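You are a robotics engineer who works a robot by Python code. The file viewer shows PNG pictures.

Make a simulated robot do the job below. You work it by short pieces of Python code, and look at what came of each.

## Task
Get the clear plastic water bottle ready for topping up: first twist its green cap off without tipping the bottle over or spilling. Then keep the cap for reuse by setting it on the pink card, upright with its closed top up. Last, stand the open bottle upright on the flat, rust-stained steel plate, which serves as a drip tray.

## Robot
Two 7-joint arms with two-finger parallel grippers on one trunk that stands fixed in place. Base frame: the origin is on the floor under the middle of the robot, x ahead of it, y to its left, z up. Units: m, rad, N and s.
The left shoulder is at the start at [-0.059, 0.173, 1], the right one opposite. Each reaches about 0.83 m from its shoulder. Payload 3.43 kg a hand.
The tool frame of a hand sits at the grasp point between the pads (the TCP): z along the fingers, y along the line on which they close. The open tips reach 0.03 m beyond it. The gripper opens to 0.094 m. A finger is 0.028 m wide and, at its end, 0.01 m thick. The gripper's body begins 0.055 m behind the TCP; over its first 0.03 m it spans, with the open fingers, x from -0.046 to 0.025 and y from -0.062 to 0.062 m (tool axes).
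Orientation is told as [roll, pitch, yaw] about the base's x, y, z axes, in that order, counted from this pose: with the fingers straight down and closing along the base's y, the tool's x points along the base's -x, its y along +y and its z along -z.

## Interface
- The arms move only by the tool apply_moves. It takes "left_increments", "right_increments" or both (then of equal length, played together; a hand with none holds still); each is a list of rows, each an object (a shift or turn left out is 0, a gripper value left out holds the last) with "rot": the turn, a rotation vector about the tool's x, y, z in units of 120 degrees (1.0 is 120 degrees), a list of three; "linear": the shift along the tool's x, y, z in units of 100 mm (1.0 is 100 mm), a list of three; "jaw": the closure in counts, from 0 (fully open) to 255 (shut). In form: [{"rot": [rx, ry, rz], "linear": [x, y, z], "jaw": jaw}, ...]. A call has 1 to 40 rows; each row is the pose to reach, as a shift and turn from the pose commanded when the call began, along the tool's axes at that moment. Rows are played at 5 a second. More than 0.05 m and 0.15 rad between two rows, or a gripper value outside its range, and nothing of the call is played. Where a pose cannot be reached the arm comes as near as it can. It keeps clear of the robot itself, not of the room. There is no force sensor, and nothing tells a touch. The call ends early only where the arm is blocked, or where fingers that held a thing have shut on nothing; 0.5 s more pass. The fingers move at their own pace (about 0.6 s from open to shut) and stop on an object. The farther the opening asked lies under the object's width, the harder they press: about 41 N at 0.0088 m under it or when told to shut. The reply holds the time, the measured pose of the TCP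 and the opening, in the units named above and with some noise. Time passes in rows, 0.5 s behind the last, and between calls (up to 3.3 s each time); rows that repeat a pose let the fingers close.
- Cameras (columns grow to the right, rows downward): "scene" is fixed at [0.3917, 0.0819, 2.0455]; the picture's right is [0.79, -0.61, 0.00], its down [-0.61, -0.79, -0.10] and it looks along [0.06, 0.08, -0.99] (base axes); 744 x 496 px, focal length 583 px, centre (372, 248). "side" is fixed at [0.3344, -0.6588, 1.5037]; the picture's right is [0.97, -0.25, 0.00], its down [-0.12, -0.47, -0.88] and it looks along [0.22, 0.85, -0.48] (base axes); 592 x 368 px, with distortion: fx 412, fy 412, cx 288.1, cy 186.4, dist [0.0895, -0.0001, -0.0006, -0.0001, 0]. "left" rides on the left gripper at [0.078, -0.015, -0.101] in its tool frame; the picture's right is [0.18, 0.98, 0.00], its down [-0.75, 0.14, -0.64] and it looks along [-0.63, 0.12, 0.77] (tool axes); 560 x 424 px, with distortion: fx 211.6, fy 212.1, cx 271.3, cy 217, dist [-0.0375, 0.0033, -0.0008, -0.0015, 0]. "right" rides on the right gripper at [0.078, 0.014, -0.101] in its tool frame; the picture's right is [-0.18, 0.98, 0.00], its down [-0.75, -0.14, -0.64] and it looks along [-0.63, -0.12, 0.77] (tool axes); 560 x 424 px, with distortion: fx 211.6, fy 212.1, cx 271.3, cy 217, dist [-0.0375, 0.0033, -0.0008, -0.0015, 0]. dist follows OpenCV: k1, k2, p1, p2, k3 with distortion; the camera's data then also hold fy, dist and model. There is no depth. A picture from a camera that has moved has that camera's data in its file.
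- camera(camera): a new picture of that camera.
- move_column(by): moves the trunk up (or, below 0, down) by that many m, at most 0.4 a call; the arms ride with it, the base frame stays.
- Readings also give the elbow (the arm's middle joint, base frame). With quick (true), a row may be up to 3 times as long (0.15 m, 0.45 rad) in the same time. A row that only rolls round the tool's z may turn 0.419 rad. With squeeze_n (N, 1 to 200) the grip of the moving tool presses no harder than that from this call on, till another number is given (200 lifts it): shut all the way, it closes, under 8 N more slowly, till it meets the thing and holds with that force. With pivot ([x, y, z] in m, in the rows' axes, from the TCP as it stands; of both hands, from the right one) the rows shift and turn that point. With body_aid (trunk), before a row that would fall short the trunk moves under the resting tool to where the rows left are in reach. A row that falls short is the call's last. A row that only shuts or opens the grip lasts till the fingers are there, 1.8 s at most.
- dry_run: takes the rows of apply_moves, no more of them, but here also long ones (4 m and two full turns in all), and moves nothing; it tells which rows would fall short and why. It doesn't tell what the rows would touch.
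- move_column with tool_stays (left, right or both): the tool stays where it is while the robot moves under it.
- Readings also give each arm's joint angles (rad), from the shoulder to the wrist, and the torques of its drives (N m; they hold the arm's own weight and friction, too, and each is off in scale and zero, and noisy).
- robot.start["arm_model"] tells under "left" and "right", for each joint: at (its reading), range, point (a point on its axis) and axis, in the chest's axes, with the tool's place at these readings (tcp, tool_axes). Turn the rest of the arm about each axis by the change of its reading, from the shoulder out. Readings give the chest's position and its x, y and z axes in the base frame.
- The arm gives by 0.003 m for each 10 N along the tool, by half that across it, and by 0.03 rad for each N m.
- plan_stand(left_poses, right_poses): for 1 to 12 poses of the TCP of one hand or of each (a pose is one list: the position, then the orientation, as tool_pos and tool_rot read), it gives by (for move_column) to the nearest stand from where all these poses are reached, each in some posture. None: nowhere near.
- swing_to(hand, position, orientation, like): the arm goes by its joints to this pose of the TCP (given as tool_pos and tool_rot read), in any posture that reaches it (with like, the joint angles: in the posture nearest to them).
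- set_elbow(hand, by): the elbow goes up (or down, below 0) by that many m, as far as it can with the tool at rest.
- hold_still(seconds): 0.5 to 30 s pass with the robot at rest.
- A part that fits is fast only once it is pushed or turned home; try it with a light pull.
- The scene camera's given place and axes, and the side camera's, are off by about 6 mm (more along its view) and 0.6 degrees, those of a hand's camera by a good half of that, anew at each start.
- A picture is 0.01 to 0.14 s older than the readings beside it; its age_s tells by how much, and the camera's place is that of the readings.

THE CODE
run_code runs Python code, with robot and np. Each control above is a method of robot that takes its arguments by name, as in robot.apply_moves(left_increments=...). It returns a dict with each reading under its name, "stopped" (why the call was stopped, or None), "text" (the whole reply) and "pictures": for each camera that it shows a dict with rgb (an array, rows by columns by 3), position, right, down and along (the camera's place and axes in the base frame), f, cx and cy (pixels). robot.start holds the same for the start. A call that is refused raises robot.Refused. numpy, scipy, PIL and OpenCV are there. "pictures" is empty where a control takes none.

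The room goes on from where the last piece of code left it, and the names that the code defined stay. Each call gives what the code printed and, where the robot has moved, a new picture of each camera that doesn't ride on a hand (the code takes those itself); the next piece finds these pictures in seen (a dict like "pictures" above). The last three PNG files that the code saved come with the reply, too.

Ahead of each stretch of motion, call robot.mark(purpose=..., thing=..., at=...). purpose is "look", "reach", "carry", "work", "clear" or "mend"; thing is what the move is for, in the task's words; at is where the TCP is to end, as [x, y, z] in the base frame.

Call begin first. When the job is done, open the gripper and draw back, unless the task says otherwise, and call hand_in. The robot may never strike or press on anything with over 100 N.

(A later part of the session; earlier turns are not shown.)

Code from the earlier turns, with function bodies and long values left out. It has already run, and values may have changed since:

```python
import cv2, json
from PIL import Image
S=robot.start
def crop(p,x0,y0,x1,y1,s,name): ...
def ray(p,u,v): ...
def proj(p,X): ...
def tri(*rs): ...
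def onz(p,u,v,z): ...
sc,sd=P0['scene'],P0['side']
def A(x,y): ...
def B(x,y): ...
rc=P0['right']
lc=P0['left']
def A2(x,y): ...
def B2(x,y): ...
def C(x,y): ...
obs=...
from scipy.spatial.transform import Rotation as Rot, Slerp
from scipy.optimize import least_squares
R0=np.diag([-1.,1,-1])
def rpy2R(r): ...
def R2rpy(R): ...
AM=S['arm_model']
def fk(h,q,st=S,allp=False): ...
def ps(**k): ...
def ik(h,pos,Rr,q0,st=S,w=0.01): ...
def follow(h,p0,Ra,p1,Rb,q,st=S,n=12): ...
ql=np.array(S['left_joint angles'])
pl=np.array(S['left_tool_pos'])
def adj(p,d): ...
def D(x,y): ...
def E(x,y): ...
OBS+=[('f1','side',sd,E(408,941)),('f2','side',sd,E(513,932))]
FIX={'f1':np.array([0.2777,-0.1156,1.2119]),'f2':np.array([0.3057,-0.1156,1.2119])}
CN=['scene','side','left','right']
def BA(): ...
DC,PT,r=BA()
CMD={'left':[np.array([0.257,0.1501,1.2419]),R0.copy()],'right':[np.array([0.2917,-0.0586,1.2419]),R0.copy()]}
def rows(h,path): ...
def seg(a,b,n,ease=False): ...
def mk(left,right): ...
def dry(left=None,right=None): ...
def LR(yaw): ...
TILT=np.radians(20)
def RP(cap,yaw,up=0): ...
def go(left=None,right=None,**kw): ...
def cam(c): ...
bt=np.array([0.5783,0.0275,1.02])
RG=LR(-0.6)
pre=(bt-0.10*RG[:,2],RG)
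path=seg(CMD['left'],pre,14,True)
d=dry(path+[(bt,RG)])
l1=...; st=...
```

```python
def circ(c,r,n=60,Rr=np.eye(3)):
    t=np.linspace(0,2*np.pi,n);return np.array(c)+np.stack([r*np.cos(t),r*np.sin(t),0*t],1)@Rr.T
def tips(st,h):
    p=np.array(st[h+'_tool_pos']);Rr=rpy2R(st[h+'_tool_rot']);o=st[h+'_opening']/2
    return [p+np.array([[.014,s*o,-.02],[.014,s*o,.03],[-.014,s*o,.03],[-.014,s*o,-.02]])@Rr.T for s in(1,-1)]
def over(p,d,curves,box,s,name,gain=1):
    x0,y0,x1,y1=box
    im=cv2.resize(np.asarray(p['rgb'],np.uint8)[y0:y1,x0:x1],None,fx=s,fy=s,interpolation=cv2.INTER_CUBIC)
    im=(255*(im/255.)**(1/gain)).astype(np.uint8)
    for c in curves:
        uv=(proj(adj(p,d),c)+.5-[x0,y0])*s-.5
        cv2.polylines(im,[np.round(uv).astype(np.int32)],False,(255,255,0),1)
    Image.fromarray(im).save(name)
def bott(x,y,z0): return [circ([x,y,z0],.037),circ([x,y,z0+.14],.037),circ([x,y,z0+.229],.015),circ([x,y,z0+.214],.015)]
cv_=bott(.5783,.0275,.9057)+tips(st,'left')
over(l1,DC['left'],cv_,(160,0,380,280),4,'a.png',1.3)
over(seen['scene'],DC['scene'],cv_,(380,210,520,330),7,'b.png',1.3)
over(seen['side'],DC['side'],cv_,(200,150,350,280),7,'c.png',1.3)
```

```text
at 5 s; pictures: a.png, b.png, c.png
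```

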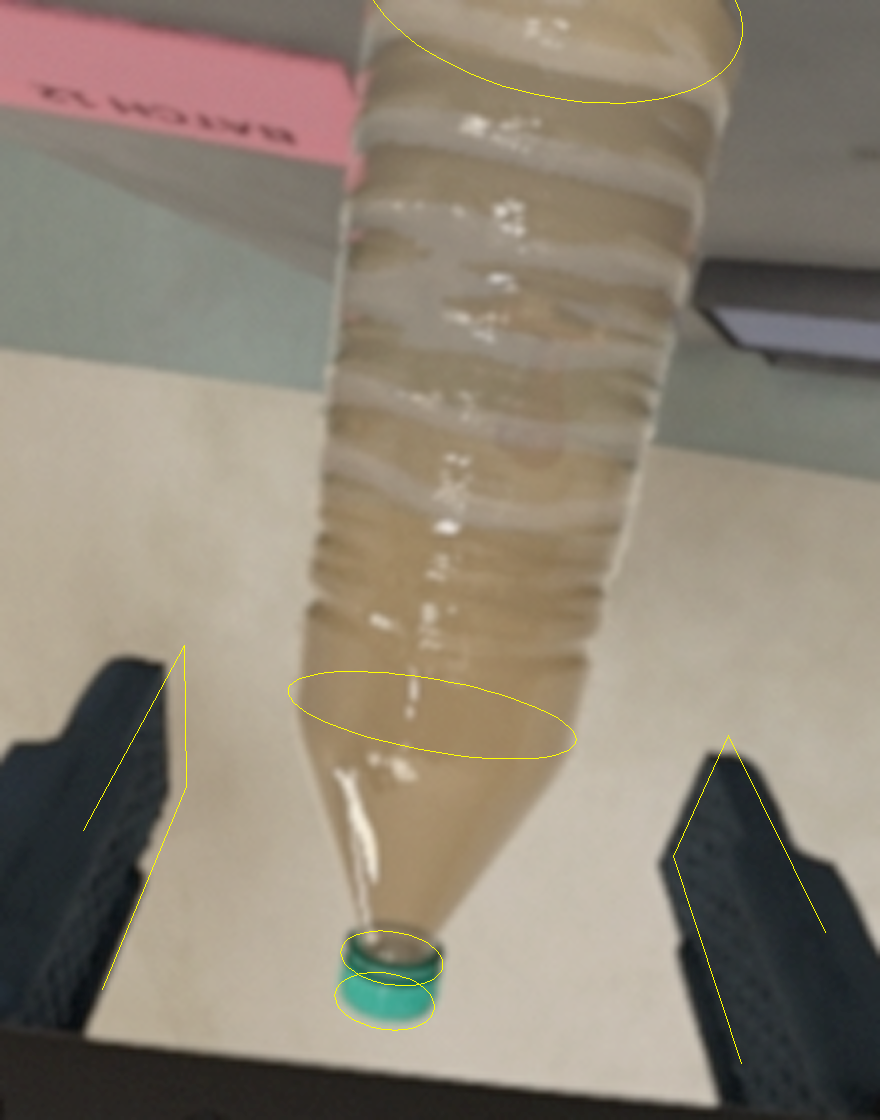

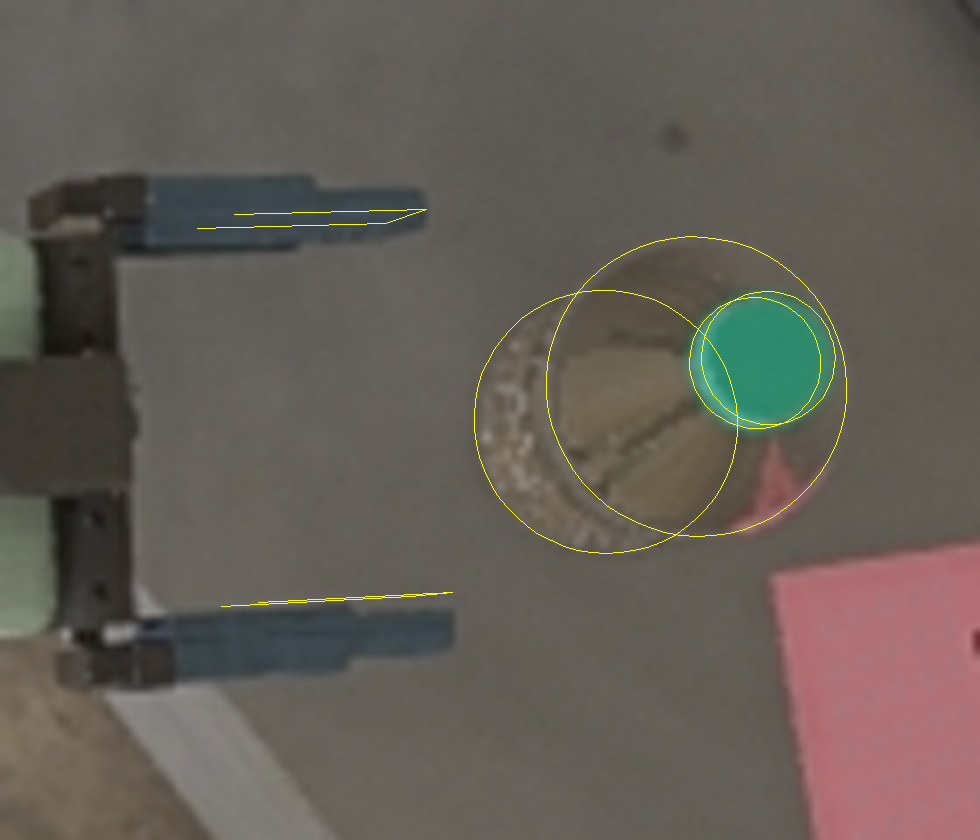

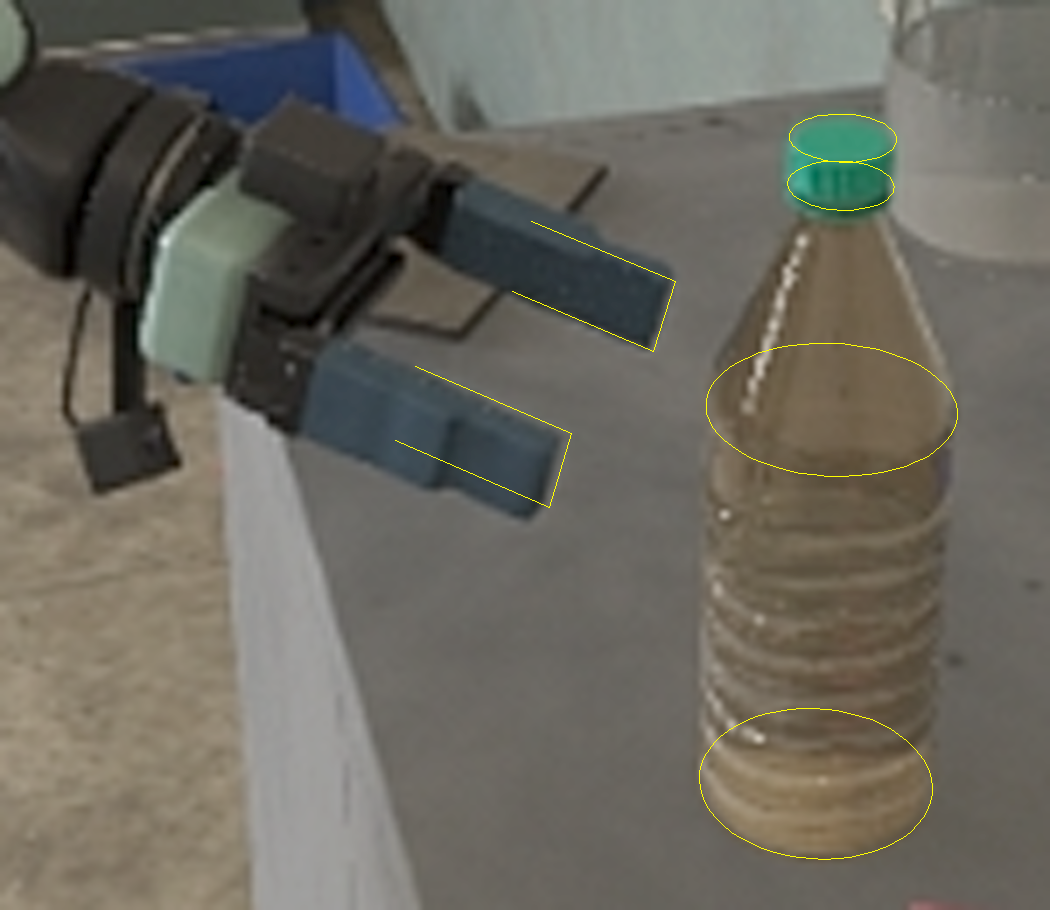

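```python
g=(bt+0.0035*RG[:,1]-0.003*RG[:,2],RG)
path=seg(CMD['left'],g,6,True)+[(g[0],g[1]),(g[0],g[1],255)]
robot.mark(purpose='reach',thing='clear plastic water bottle',at=g[0].tolist())
st=go(left=path,squeeze_n=35)
st_g=st
l2=cam('left');crop(l2,0,0,560,424,2,'a.png')
s2=cam('side');c2=cam('scene')
cv_=bott(.5783,.0275,.9057)+tips(st,'left')
over(c2,DC['scene'],cv_,(400,210,540,330),7,'b.png',1.3)
over(s2,DC['side'],cv_,(220,150,370,280),7,'c.png',1.3)
```

```text
time: 7.2
left_tool_pos: [0.5793, 0.0297, 1.0206]
left_tool_rot: [-0.003, -1.309, -0.592]
left_opening: 0.0763
left_joint angles: [0.468, 0.761, 0.977, 1.611, 0.333, -0.188, -1.339]
left_joint torques: [-5.62, -21.18, 4.54, -2.83, -0.08, 0.0, 0.04]
left_elbow: [0.192, 0.3225, 1.141]
right_tool_pos: [0.2917, -0.0585, 1.2419]
right_tool_rot: [0.0, 0.0, 0.0]
right_opening: 0.094
right_joint angles: [-0.731, 0.272, 0.065, 0.997, -0.403, 1.991, 0.625]
right_joint torques: [-3.4, -8.37, 2.13, -4.71, 0.01, -0.02, -0.08]
right_elbow: [0.0735, -0.2015, 1.2935]
left joints allow a turn about the tool's z of: [5.061, -6.283]
trunk travel left (down, up): [-0.277, 0.058]
chest position: [-0.0878, 0.0001, 1.0039]
chest axes: [[0.9893, 0.0, -0.1456], [0.0, 1.0, -0.0001], [0.1456, 0.0001, 0.9893]]
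stopped None
left err [ 0.0014 -0.0023 -0.0002] [-0.0006  0.0004  0.0051]
right err [0.     0.0001 0.    ] [0. 0. 0.]
at 7 s; pictures: scene, side, a.png, b.png, c.png
```

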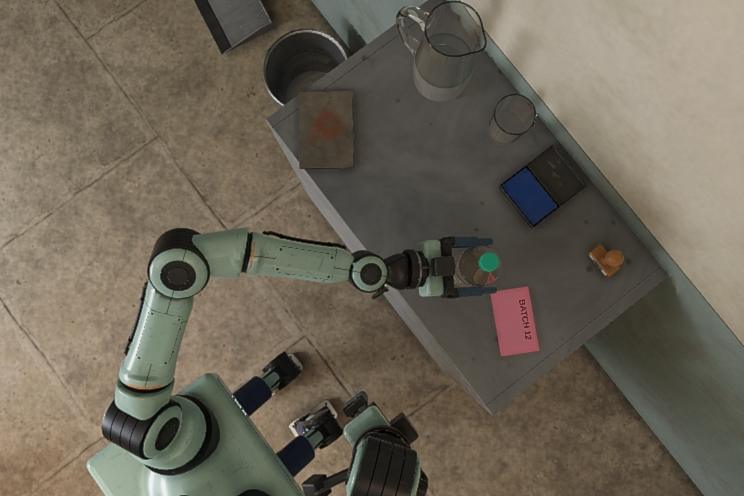

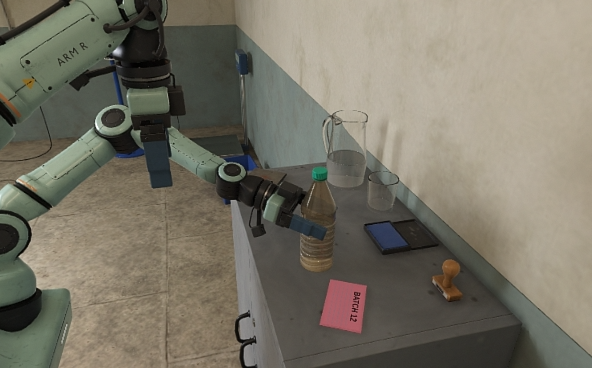

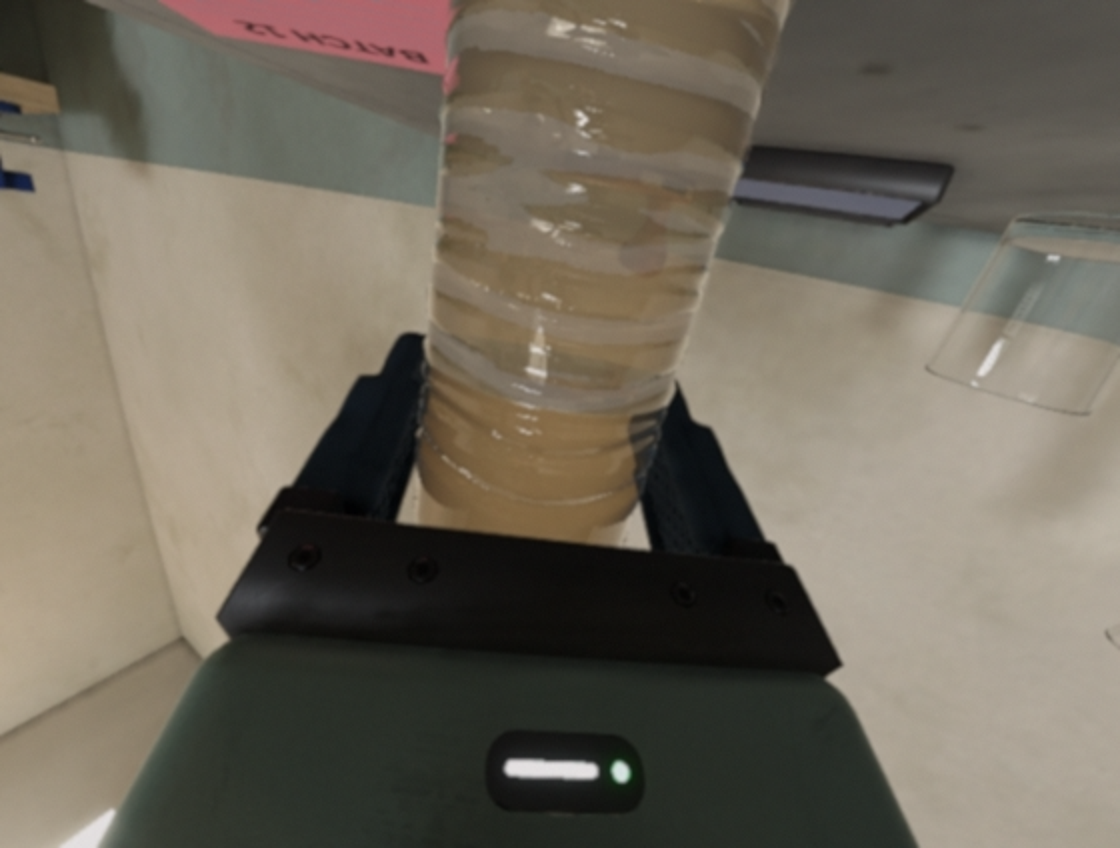

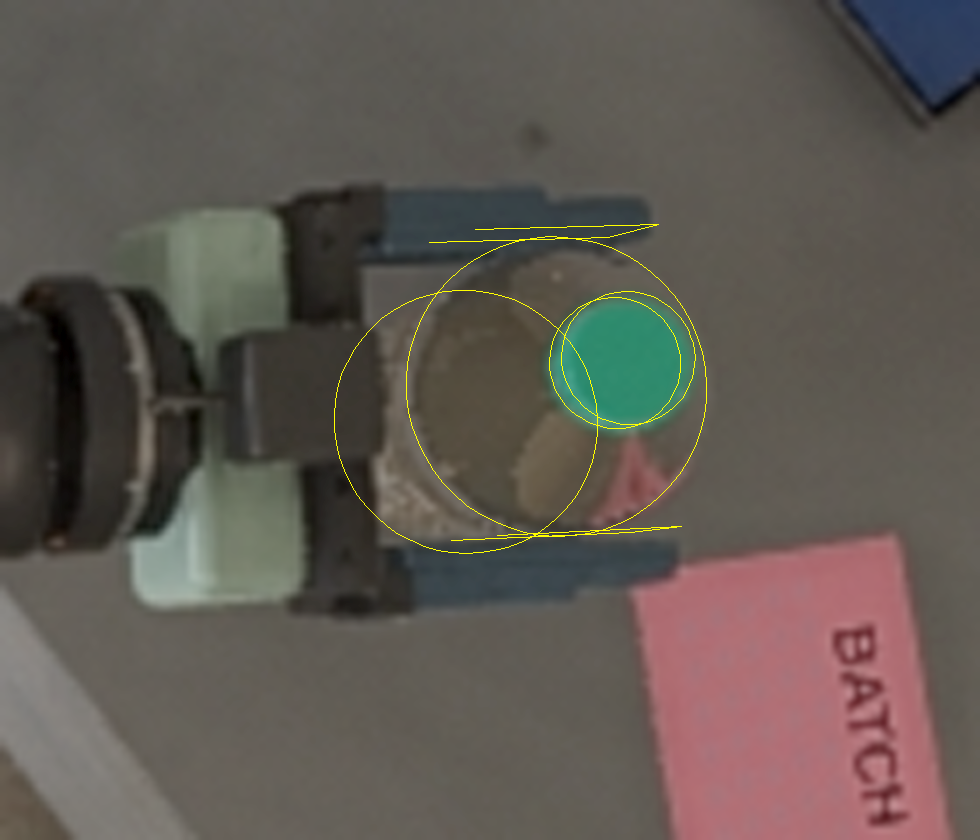

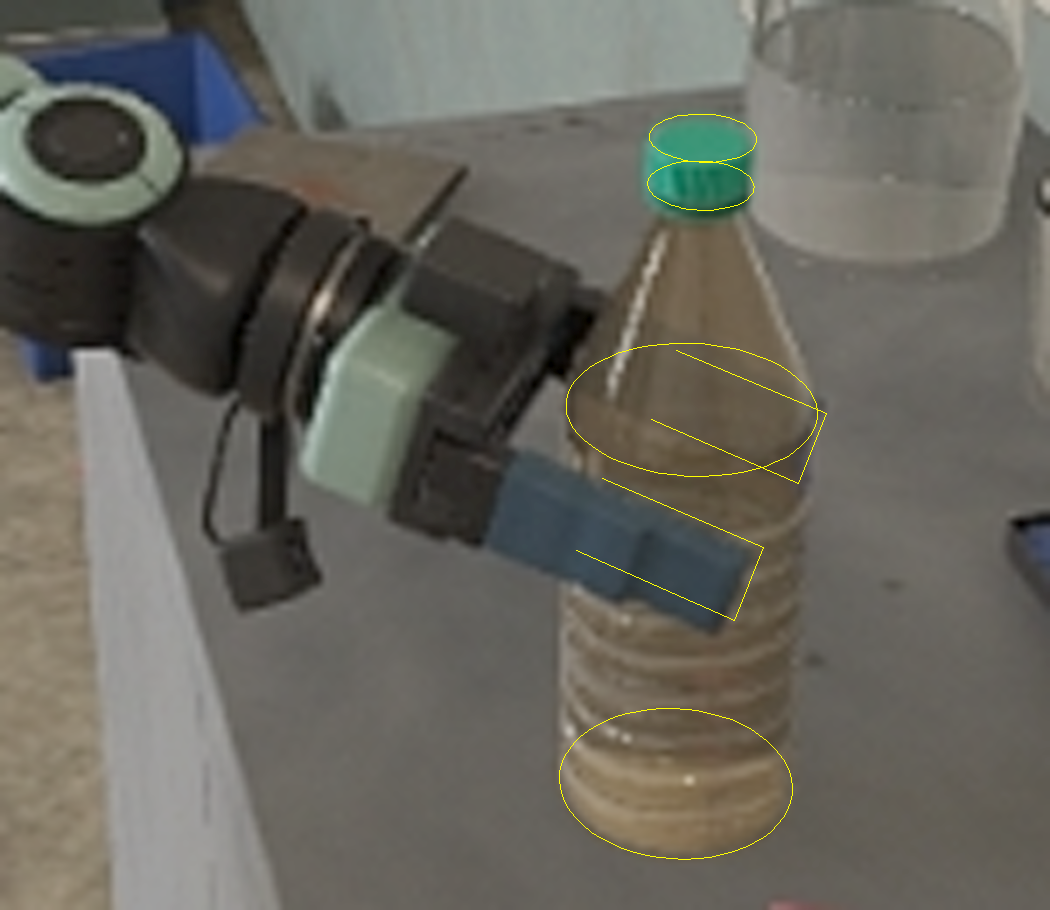

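```python
from scipy.interpolate import PchipInterpolator as PC
H=np.array([0.31,-0.06,0.955]);YH=-0.9
capH=H+[0,0,0.1145]
n=20;ts=np.arange(1,n+1)
p0=CMD['left'][0]
sxy=PC([0,2,4,12,16,20],[0,0,0.08,0.88,1,1])(ts)
zz=PC([0,1,4,10,17,20],[p0[2],p0[2]+0.003,p0[2]+0.028,p0[2]+0.028,H[2],H[2]])(ts)
Lp=[(np.r_[p0[:2]+(H[:2]-p0[:2])*s,z],LR(-0.6+(YH+0.6)*s)) for s,z in zip(sxy,zz)]
def Rpath(Y0):
    e=RP(capH,Y0,0.04);pr=CMD['right'][0]
    sl=Slerp([0,1],Rot.from_matrix([CMD['right'][1],e[1]]))
    sr=PC([0,2,18,20],[0,0.07,0.95,1])(ts);sz=PC([0,10,15,20],[0,0.1,0.55,1])(ts)
    return [(pr+(e[0]-pr)*b,sl(min(a,1)).as_matrix()) for a,b in zip(sr,sz)]
for Y0,Y1 in((-2.0,3.5),(-2.15,3.65),(-2.3,3.8),(-2.5,3.8)):
    Rp=Rpath(Y0)
    print(Y0,Y1,dry(Lp,Rp+[RP(capH,y) for y in np.linspace(Y0,Y1,19)]+[RP(capH,Y1,0.035)]))
for a,b in zip(Lp,Rp): print(a[0],b[0],round(b[0][2]-0.035-(a[0][2]+0.115),3))
```

```text
-2.0 3.5 every row is in reach
-2.15 3.65 every row is in reach
-2.3 3.8 every row is in reach
-2.5 3.8 right hand would fall short: row 10, 11, 12, 13, 14 (row 10: joint 6 at its end (1 is at the shoulder); short by 0.004 m and 0.14 rad; another posture of the arm reaches the last pose; with body_aid the robot looks for a place from which the rows are in reach)
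[0.5779 0.032  1.0238] [ 0.2917 -0.0586  1.2418] 0.068
[0.5779 0.032  1.0321] [ 0.2918 -0.0586  1.2414] 0.059
[0.5707 0.0296 1.0432] [ 0.2919 -0.0586  1.2409] 0.048
[0.5565 0.0247 1.0488] [ 0.2921 -0.0586  1.2401] 0.041
[0.5377 0.0182 1.0488] [ 0.2923 -0.0585  1.239 ] 0.04
[0.5115 0.0092 1.0488] [ 0.2926 -0.0585  1.2378] 0.039
[ 0.4803 -0.0015  1.0488] [ 0.2929 -0.0585  1.2363] 0.038
[ 0.4469 -0.013   1.0488] [ 0.2932 -0.0584  1.2346] 0.036
[ 0.4137 -0.0244  1.0488] [ 0.2936 -0.0584  1.2327] 0.034
[ 0.3835 -0.0348  1.0488] [ 0.2941 -0.0583  1.2305] 0.032
[ 0.3587 -0.0433  1.0436] [ 0.2951 -0.0582  1.2254] 0.032
[ 0.3421 -0.049   1.0302] [ 0.2972 -0.058   1.2158] 0.036
[ 0.3306 -0.0529  1.0119] [ 0.2997 -0.0577  1.2037] 0.042
[ 0.3202 -0.0565  0.9919] [ 0.3024 -0.0574  1.1909] 0.049
[ 0.3128 -0.059   0.9736] [ 0.3048 -0.0571  1.1794] 0.056
[ 0.31   -0.06    0.9602] [ 0.3069 -0.0569  1.1692] 0.059
[ 0.31  -0.06   0.955] [ 0.3091 -0.0566  1.159 ] 0.054
[ 0.31  -0.06   0.955] [ 0.3112 -0.0564  1.1487] 0.044
[ 0.31  -0.06   0.955] [ 0.3133 -0.0561  1.1385] 0.034
[ 0.31  -0.06   0.955] [ 0.3155 -0.0559  1.1283] 0.023
at 7 s; pictures: scene, side
```

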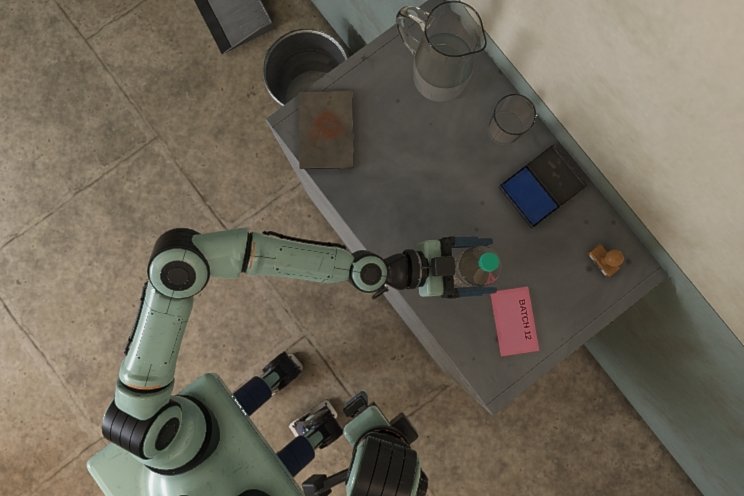

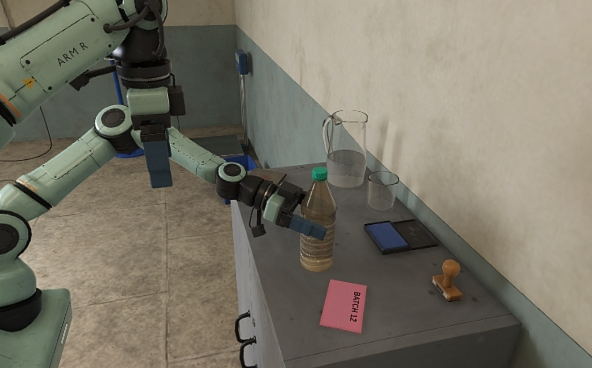

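```python
Y0=-2.3
Rp=Rpath(Y0)
Rp=[(p,Rr,int(120*(i+1)/20)) for i,(p,Rr) in enumerate(Rp)]
def steps(h,pth):
    a=[CMD[h]]+pth
    return max(np.linalg.norm(x[0]-y[0]) for x,y in zip(a,a[1:])),max(Rot.from_matrix(x[1].T@y[1]).magnitude() for x,y in zip(a,a[1:]))
print(steps('left',Lp),steps('right',Rp))
robot.mark(purpose='carry',thing='clear plastic water bottle',at=H.tolist())
st=go(left=Lp,right=Rp)
r3=cam('right');s3=cam('side');l3=cam('left')
cv_=bott(H[0]+.001,H[1]-.001,H[2]-0.115)+tips(st,'right')+tips(st,'left')
over(r3,np.zeros(6),cv_,(130,60,430,320),4,'a.png',1.3)
over(s3,DC['side'],cv_,(80,150,260,368),5,'b.png',1.3)
crop(l3,0,0,560,424,2,'c.png')
```

```text
(np.float64(0.03537811211269239), 0.03747015598471987) (np.float64(0.013040918269544751), 0.14966877392252026)
time: 11.8
left_tool_pos: [0.3097, -0.0599, 0.9546]
left_tool_rot: [0.005, -1.301, -0.903]
left_opening: 0.0755
left_joint angles: [0.724, 0.845, 1.269, 2.525, 0.094, -0.707, -1.299]
left_joint torques: [-4.05, -14.23, 5.26, -1.92, -1.0, -0.47, 0.05]
left_elbow: [0.1697, 0.3763, 1.1156]
right_tool_pos: [0.3135, -0.054, 1.1294]
right_tool_rot: [0.0, -0.349, -2.299]
right_opening: 0.0494
right_joint angles: [-1.332, 0.74, -1.323, 1.185, 0.117, 1.876, 2.402]
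right_joint torques: [-3.86, -8.07, -1.73, -5.48, -0.2, 0.31, -0.01]
right_elbow: [0.0706, -0.0548, 1.2741]
left joints allow a turn about the tool's z of: [2.618, -5.76]
right joints allow a turn about the tool's z of: [0.873, -5.934]
trunk travel left (down, up): [-0.277, 0.058]
chest position: [-0.0886, 0.0, 1.0056]
chest axes: [[0.9895, 0.0, -0.1448], [0.0, 1.0, 0.0002], [0.1448, -0.0002, 0.9895]]
stopped None
left err [-0.0003  0.0001 -0.0004] [0.0071 0.0039 0.0018]
right err [-0.0011  0.0009  0.0011] [ 0.    -0.     0.001]
at 12 s; pictures: scene, side, a.png, b.png, c.png
```

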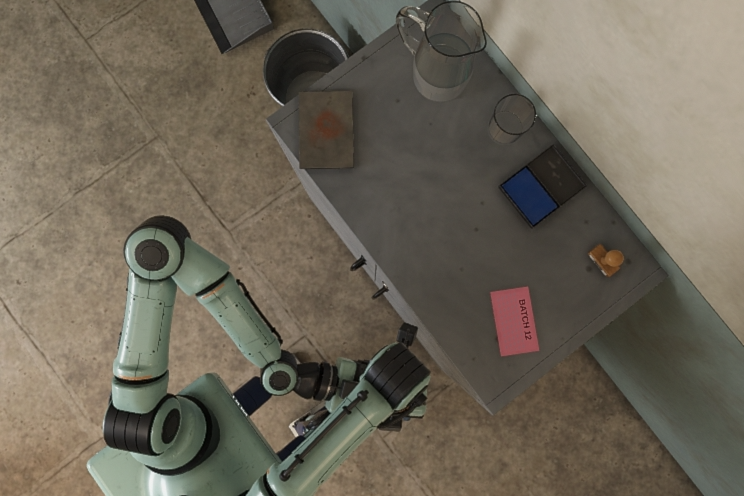

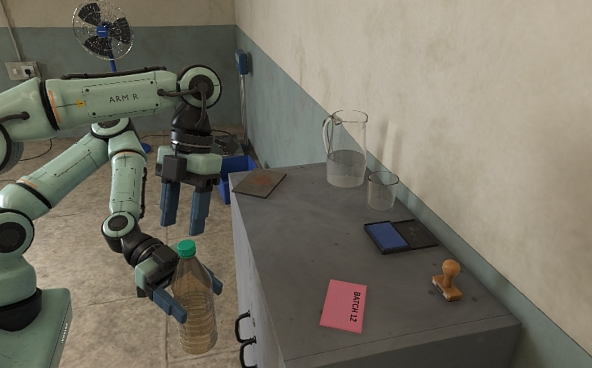

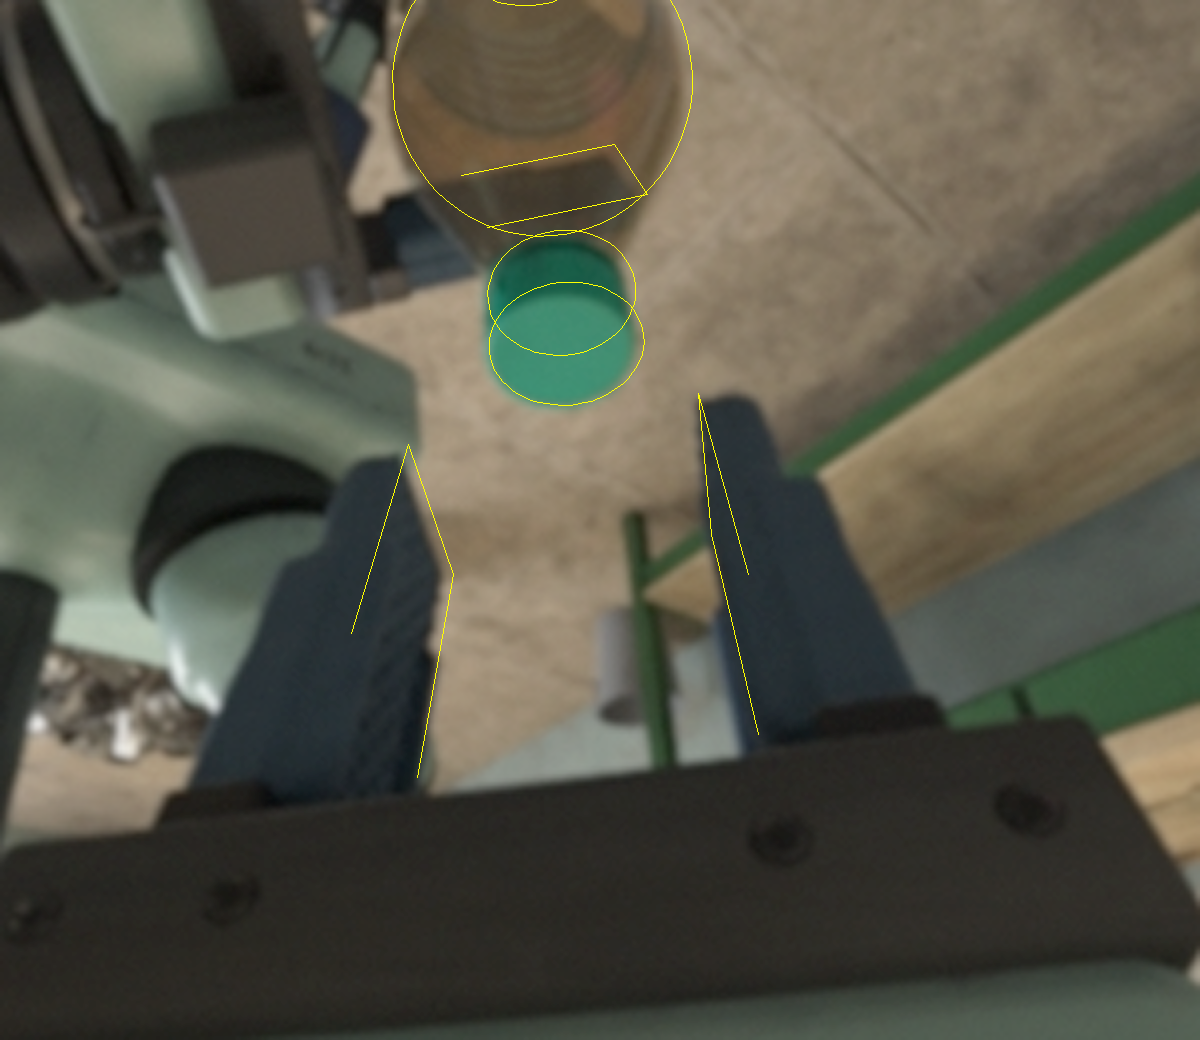

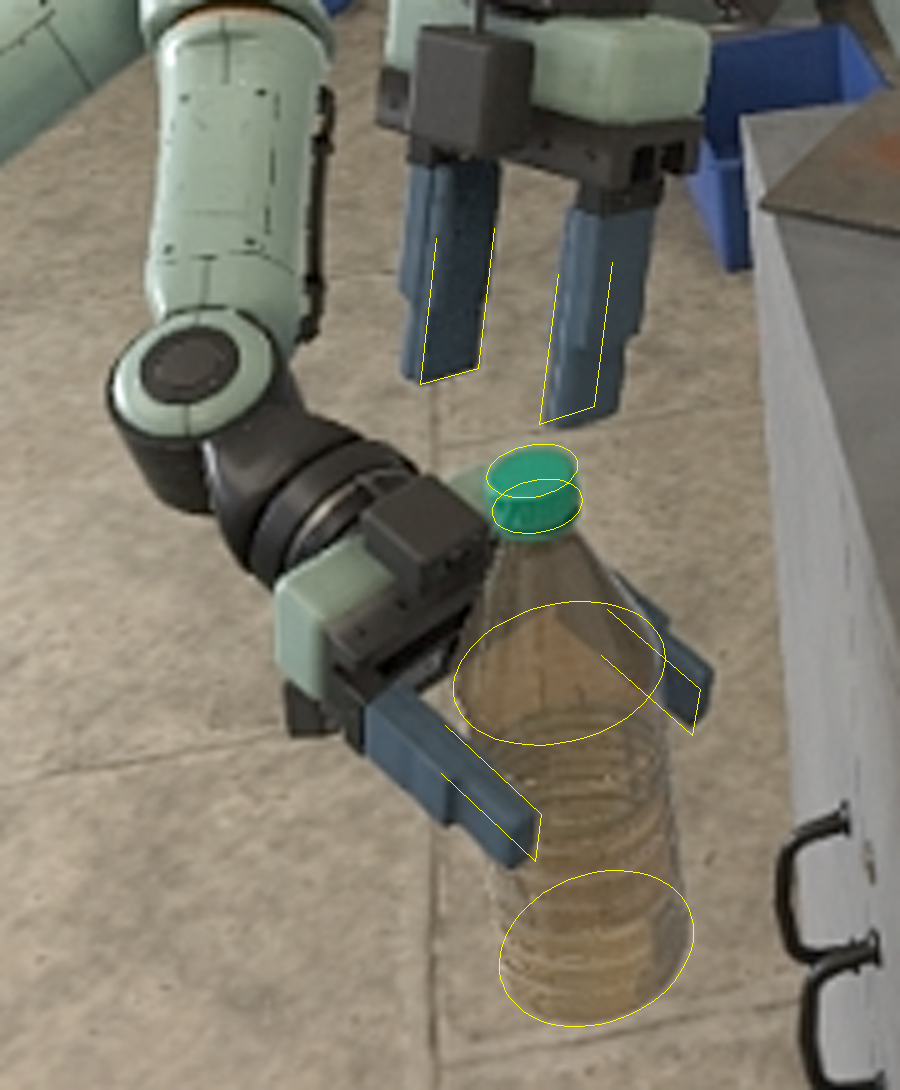

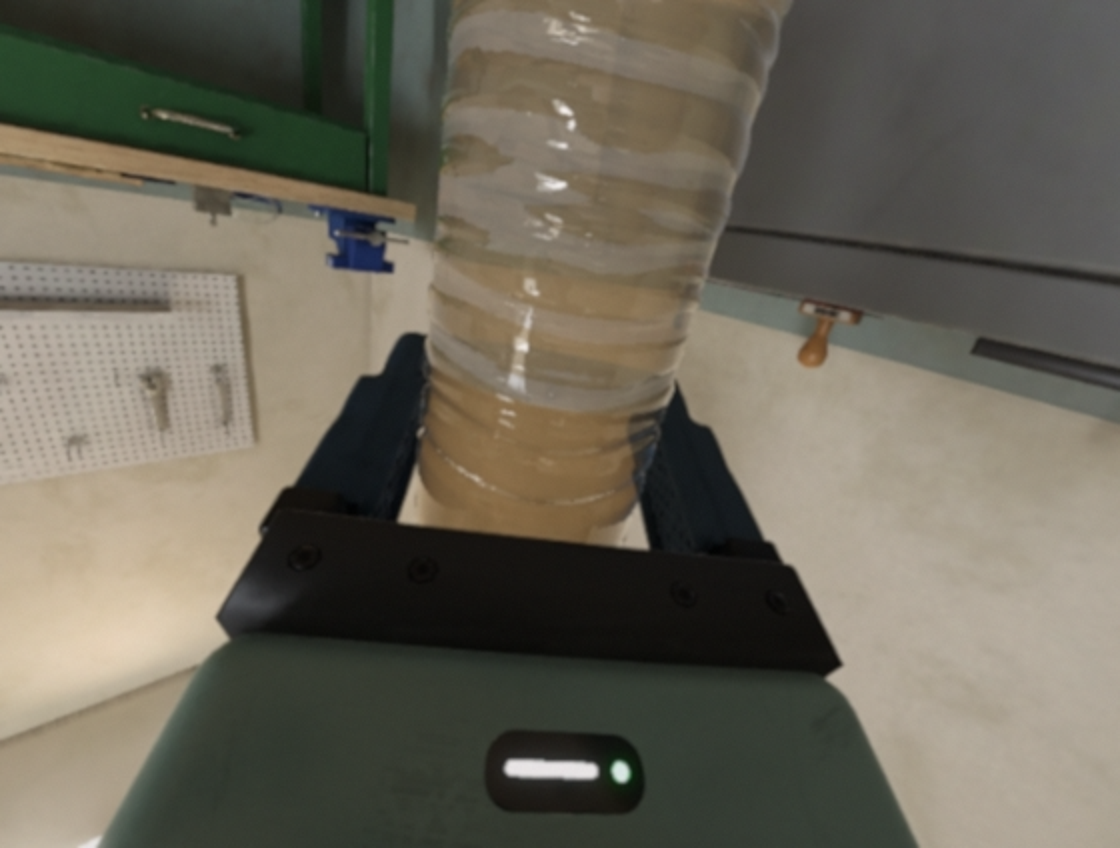

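```python
def avg(c,n=6):
    ps_=[cam(c) for _ in range(n)];p=dict(ps_[0]);p['rgb']=np.mean([q['rgb'] for q in ps_],0).round().astype(np.uint8)
    p['position']=np.mean([q['position'] for q in ps_],0);return p
r3=avg('right');s3=avg('side')
print(r3['position'])
def ruler(p,c,r=0.015):
    d=np.array(p['position'])-c;d[2]=0;d/=np.linalg.norm(d);t=np.cross(d,[0,0,1])
    return [np.array([c+d*r-[0,0,k*0.005]+t*0.001,c+d*r-[0,0,k*0.005]-t*0.001]) for k in range(5)]
cc=np.array([0.311,-0.061,1.069])
over(r3,np.zeros(6),ruler(r3,cc),(240,100,300,170),14,'a.png',1.6)
over(s3,DC['side'],ruler(s3,cc),(170,232,205,270),24,'b.png',1.3)
over(l1,DC['left'],ruler(l1,np.array([.5783,.0275,1.1348])),(238,222,278,262),22,'c.png',1.3)
```

```text
[0.3949 0.0155 1.1982]
at 12 s; pictures: a.png, b.png, c.png
```

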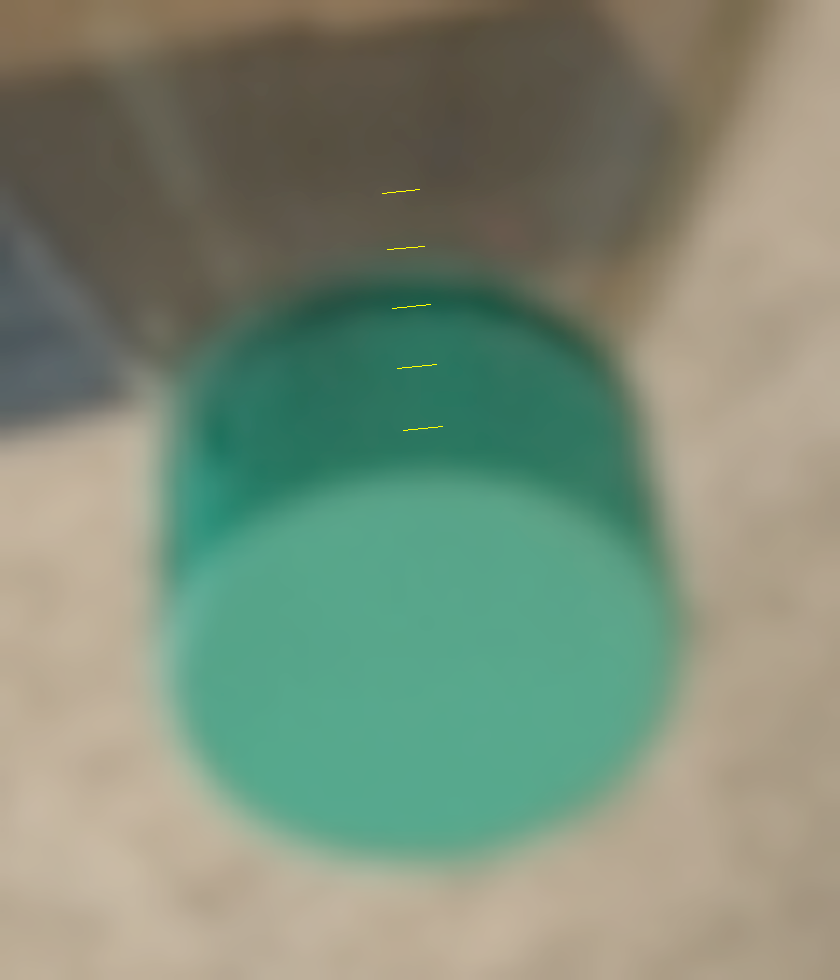

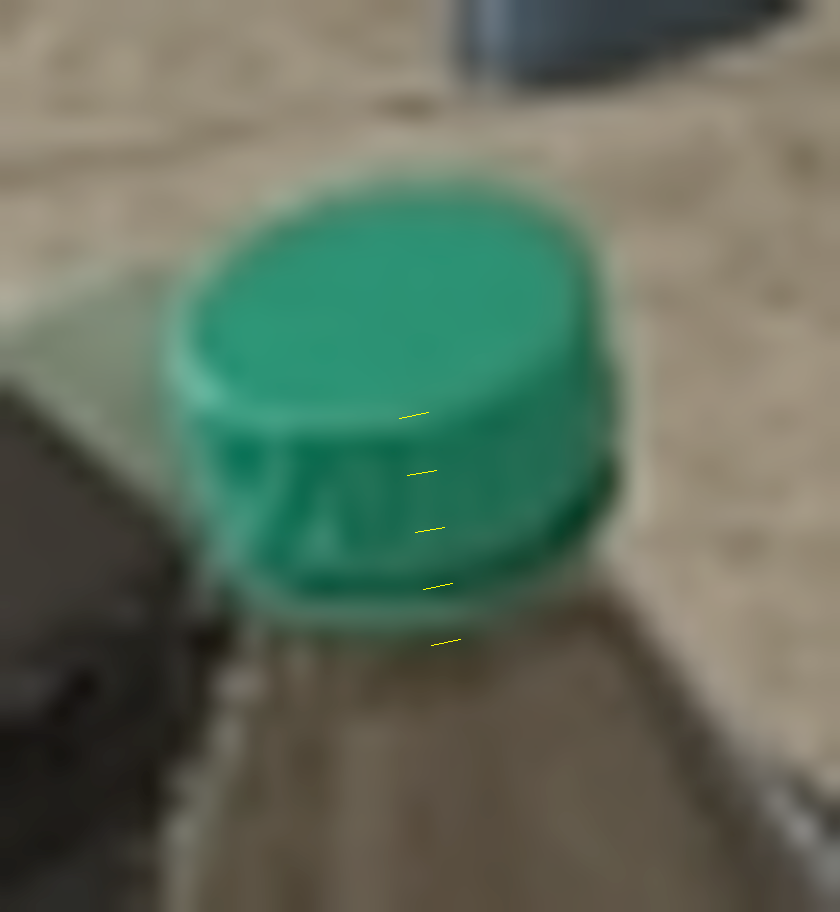

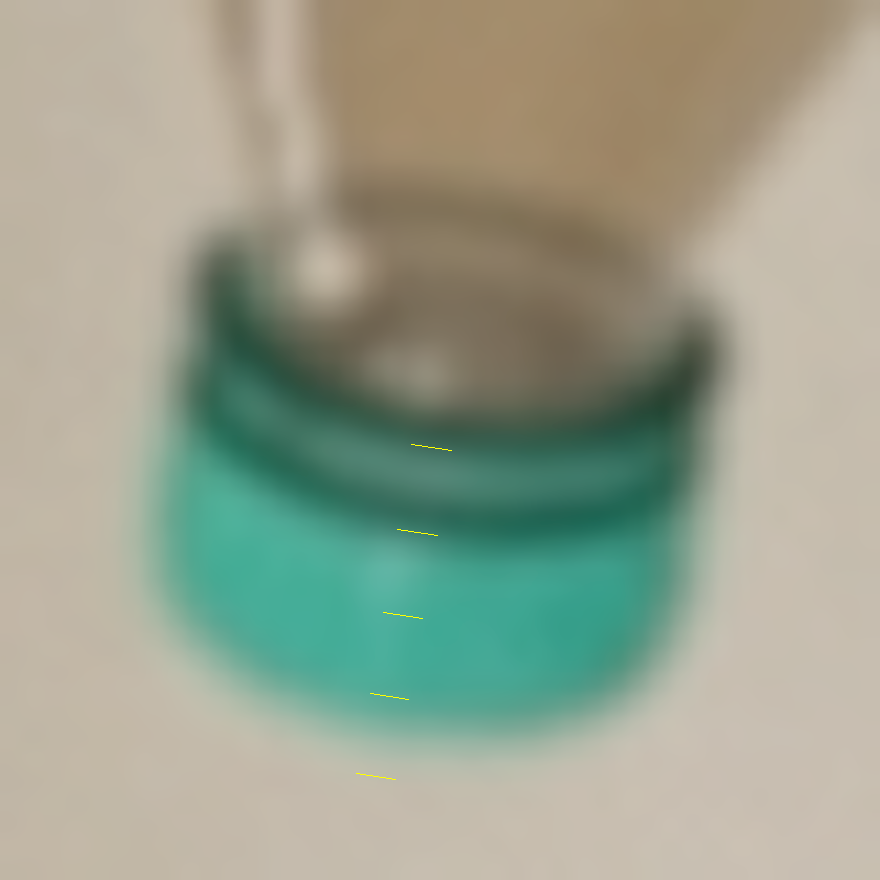

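```python
X,res=tri(ray(r3,240+425/14-.5+2,100+665/14-.5-1.2),ray(adj(s3,DC['side']),170+388/24-.5-.6,232+300/24-.5-.6));print(X,res)
# prediction from the left hand
Rl_g=rpy2R(st_g['left_tool_rot']);Rl=rpy2R(st['left_tool_rot'])
ax=Rl@Rl_g.T@[0,0,1.];print(ax,np.array(st['left_tool_pos'])+ax*(1.1345-1.0206))
def RP2(cap,yaw,up=0):
    Rr=rpy2R([0,-TILT,yaw]);return (np.array(cap)+[0,0,up-0.0092]-Rr@np.array([0.003,0,0.03]),Rr)
print(RP2(X,Y0)[0],CMD['right'][0])
for Y1 in (3.5,3.7,3.9,4.1):
    print(Y1,dry(right=[RP2(X,y) for y in np.linspace(Y0,Y1,38)]+[RP2(X,Y1,0.03)]))
```

```text
[ 0.3105 -0.0609  1.069 ] [0.0012, 0.0012]
[ 0.0033 -0.0076  1.    ] [ 0.3101 -0.0608  1.0685]
[ 0.3155 -0.0554  1.089 ] [ 0.3146 -0.0549  1.1283]
3.5 right hand would fall short: row 22, 23, 24, 25, 26, 27, 28, 29, 30, 31, 32, 33, 34 (row 22: joint 6, 7 at its end (1 is at the shoulder); short by 0.001 m and 1.885 rad; another posture of the arm reaches the last pose; with body_aid the robot looks for a place from which the rows are in reach)
3.7 right hand would fall short: row 21, 22, 23, 24, 25, 26, 27, 28, 29, 30, 31, 32, 33 (row 21: joint 6, 7 at its end (1 is at the shoulder); short by 0.002 m and 1.92 rad; another posture of the arm reaches the last pose; with body_aid the robot looks for a place from which the rows are in reach)
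3.9 right hand would fall short: row 20, 21, 22, 23, 24, 25, 26, 27, 28, 29, 30, 31, 32 (row 20: joint 6, 7 at its end (1 is at the shoulder); short by 0.003 m and 1.972 rad; another posture of the arm reaches the last pose; with body_aid the robot looks for a place from which the rows are in reach)
4.1 right hand would fall short: row 20, 21, 22, 23, 24, 25, 26, 27, 28, 29, 30, 31 (row 20: joint 6, 7 at its end (1 is at the shoulder); short by 0.002 m and 1.868 rad; another posture of the arm reaches the last pose; with body_aid the robot looks for a place from which the rows are in reach)
at 12 s; pictures: scene, side
```

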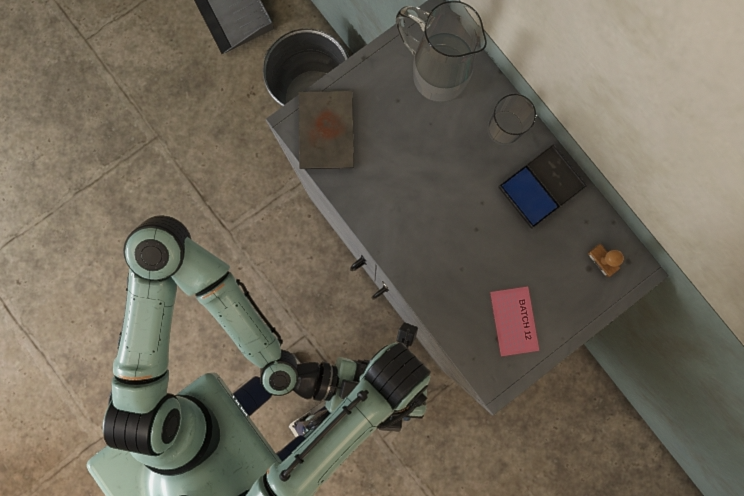

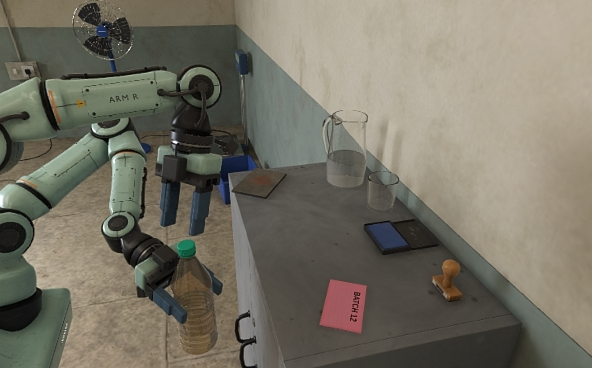

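```python
def rows(h,path):
    p0,Ra=CMD[h];out=[];prev=np.zeros(3)
    for w in path:
        v=Rot.from_matrix(Ra.T@w[1]).as_rotvec();a=np.linalg.norm(v)
        if a>1e-6: v=min([v+k*2*np.pi*v/a for k in(-1,0,1)],key=lambda u:np.linalg.norm(u-prev))
        prev=v
        r={'linear':(Ra.T@(np.array(w[0])-p0)/0.1).tolist(),'rot':(v/np.radians(120)).tolist()}
        if len(w)>2 and w[2] is not None: r['jaw']=int(w[2])
        out.append(r)
    return out
for Y1 in (3.0,3.3,3.5,3.7,3.9):
    print(Y1,dry(right=[RP2(X,y) for y in np.linspace(Y0,Y1,38)]+[RP2(X,Y1,0.03)]))
```

```text
3.0 every row is in reach
3.3 every row is in reach
3.5 every row is in reach
3.7 every row is in reach
3.9 right hand would fall short: row 39 (row 39: joint 6, 7 at its end (1 is at the shoulder); short by 0.019 m and 0.0 rad; another posture of the arm reaches the last pose; with body_aid the robot looks for a place from which the rows are in reach)
at 12 s; pictures: scene, side
```

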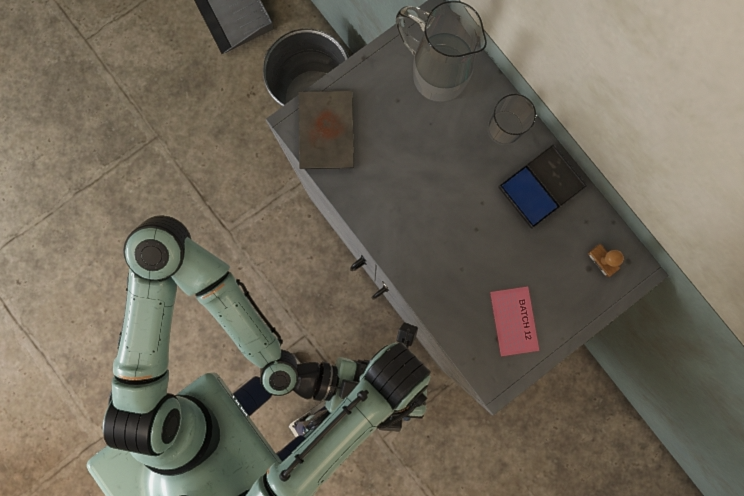

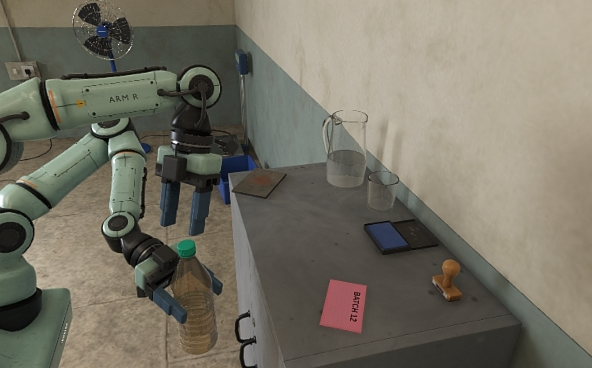

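```python
CAP=np.array([0.3104,-0.0609,1.0688])
g=RP2(CAP,Y0)
robot.mark(purpose='reach',thing='green cap',at=g[0].tolist())
st=go(right=seg(CMD['right'],g,4,True))
r4=avg('right');s4=avg('side')
def capm(c): return [circ(c,.0148),circ(c-[0,0,.0125],.0148)]
cv_=capm(CAP)+tips(st,'right')
over(r4,np.zeros(6),cv_,(205,130,335,240),8,'a.png',1.5)
over(s4,DC['side'],cv_,(150,205,225,280),13,'b.png',1.3)
```

```text
time: 13.1
left_tool_pos: [0.3096, -0.0602, 0.9545]
left_tool_rot: [0.01, -1.31, -0.908]
left_opening: 0.0755
left_joint angles: [0.721, 0.857, 1.264, 2.527, 0.082, -0.717, -1.3]
left_joint torques: [-3.56, -14.87, 5.45, -1.9, -0.98, -0.36, 0.07]
left_elbow: [0.1704, 0.3723, 1.11]
right_tool_pos: [0.316, -0.0555, 1.0875]
right_tool_rot: [-0.001, -0.349, -2.298]
right_opening: 0.0494
right_joint angles: [-1.347, 0.754, -1.314, 1.326, 0.126, 1.742, 2.409]
right_joint torques: [-4.26, -8.51, -2.23, -5.21, -0.22, 0.18, -0.08]
right_elbow: [0.0666, -0.0509, 1.2712]
right joints allow a turn about the tool's z of: [1.047, -5.934]
trunk travel left (down, up): [-0.277, 0.058]
chest position: [-0.0885, 0.0002, 1.0056]
chest axes: [[0.9895, 0.0, -0.1449], [0.0, 1.0, 0.0], [0.1449, 0.0, 0.9895]]
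stopped None
left err [-0.0004 -0.0002 -0.0005] [ 0.0008 -0.0027  0.0017]
right err [ 0.0006 -0.0001 -0.0013] [0.0007 0.0007 0.0017]
at 13 s; pictures: scene, side, a.png, b.png
```

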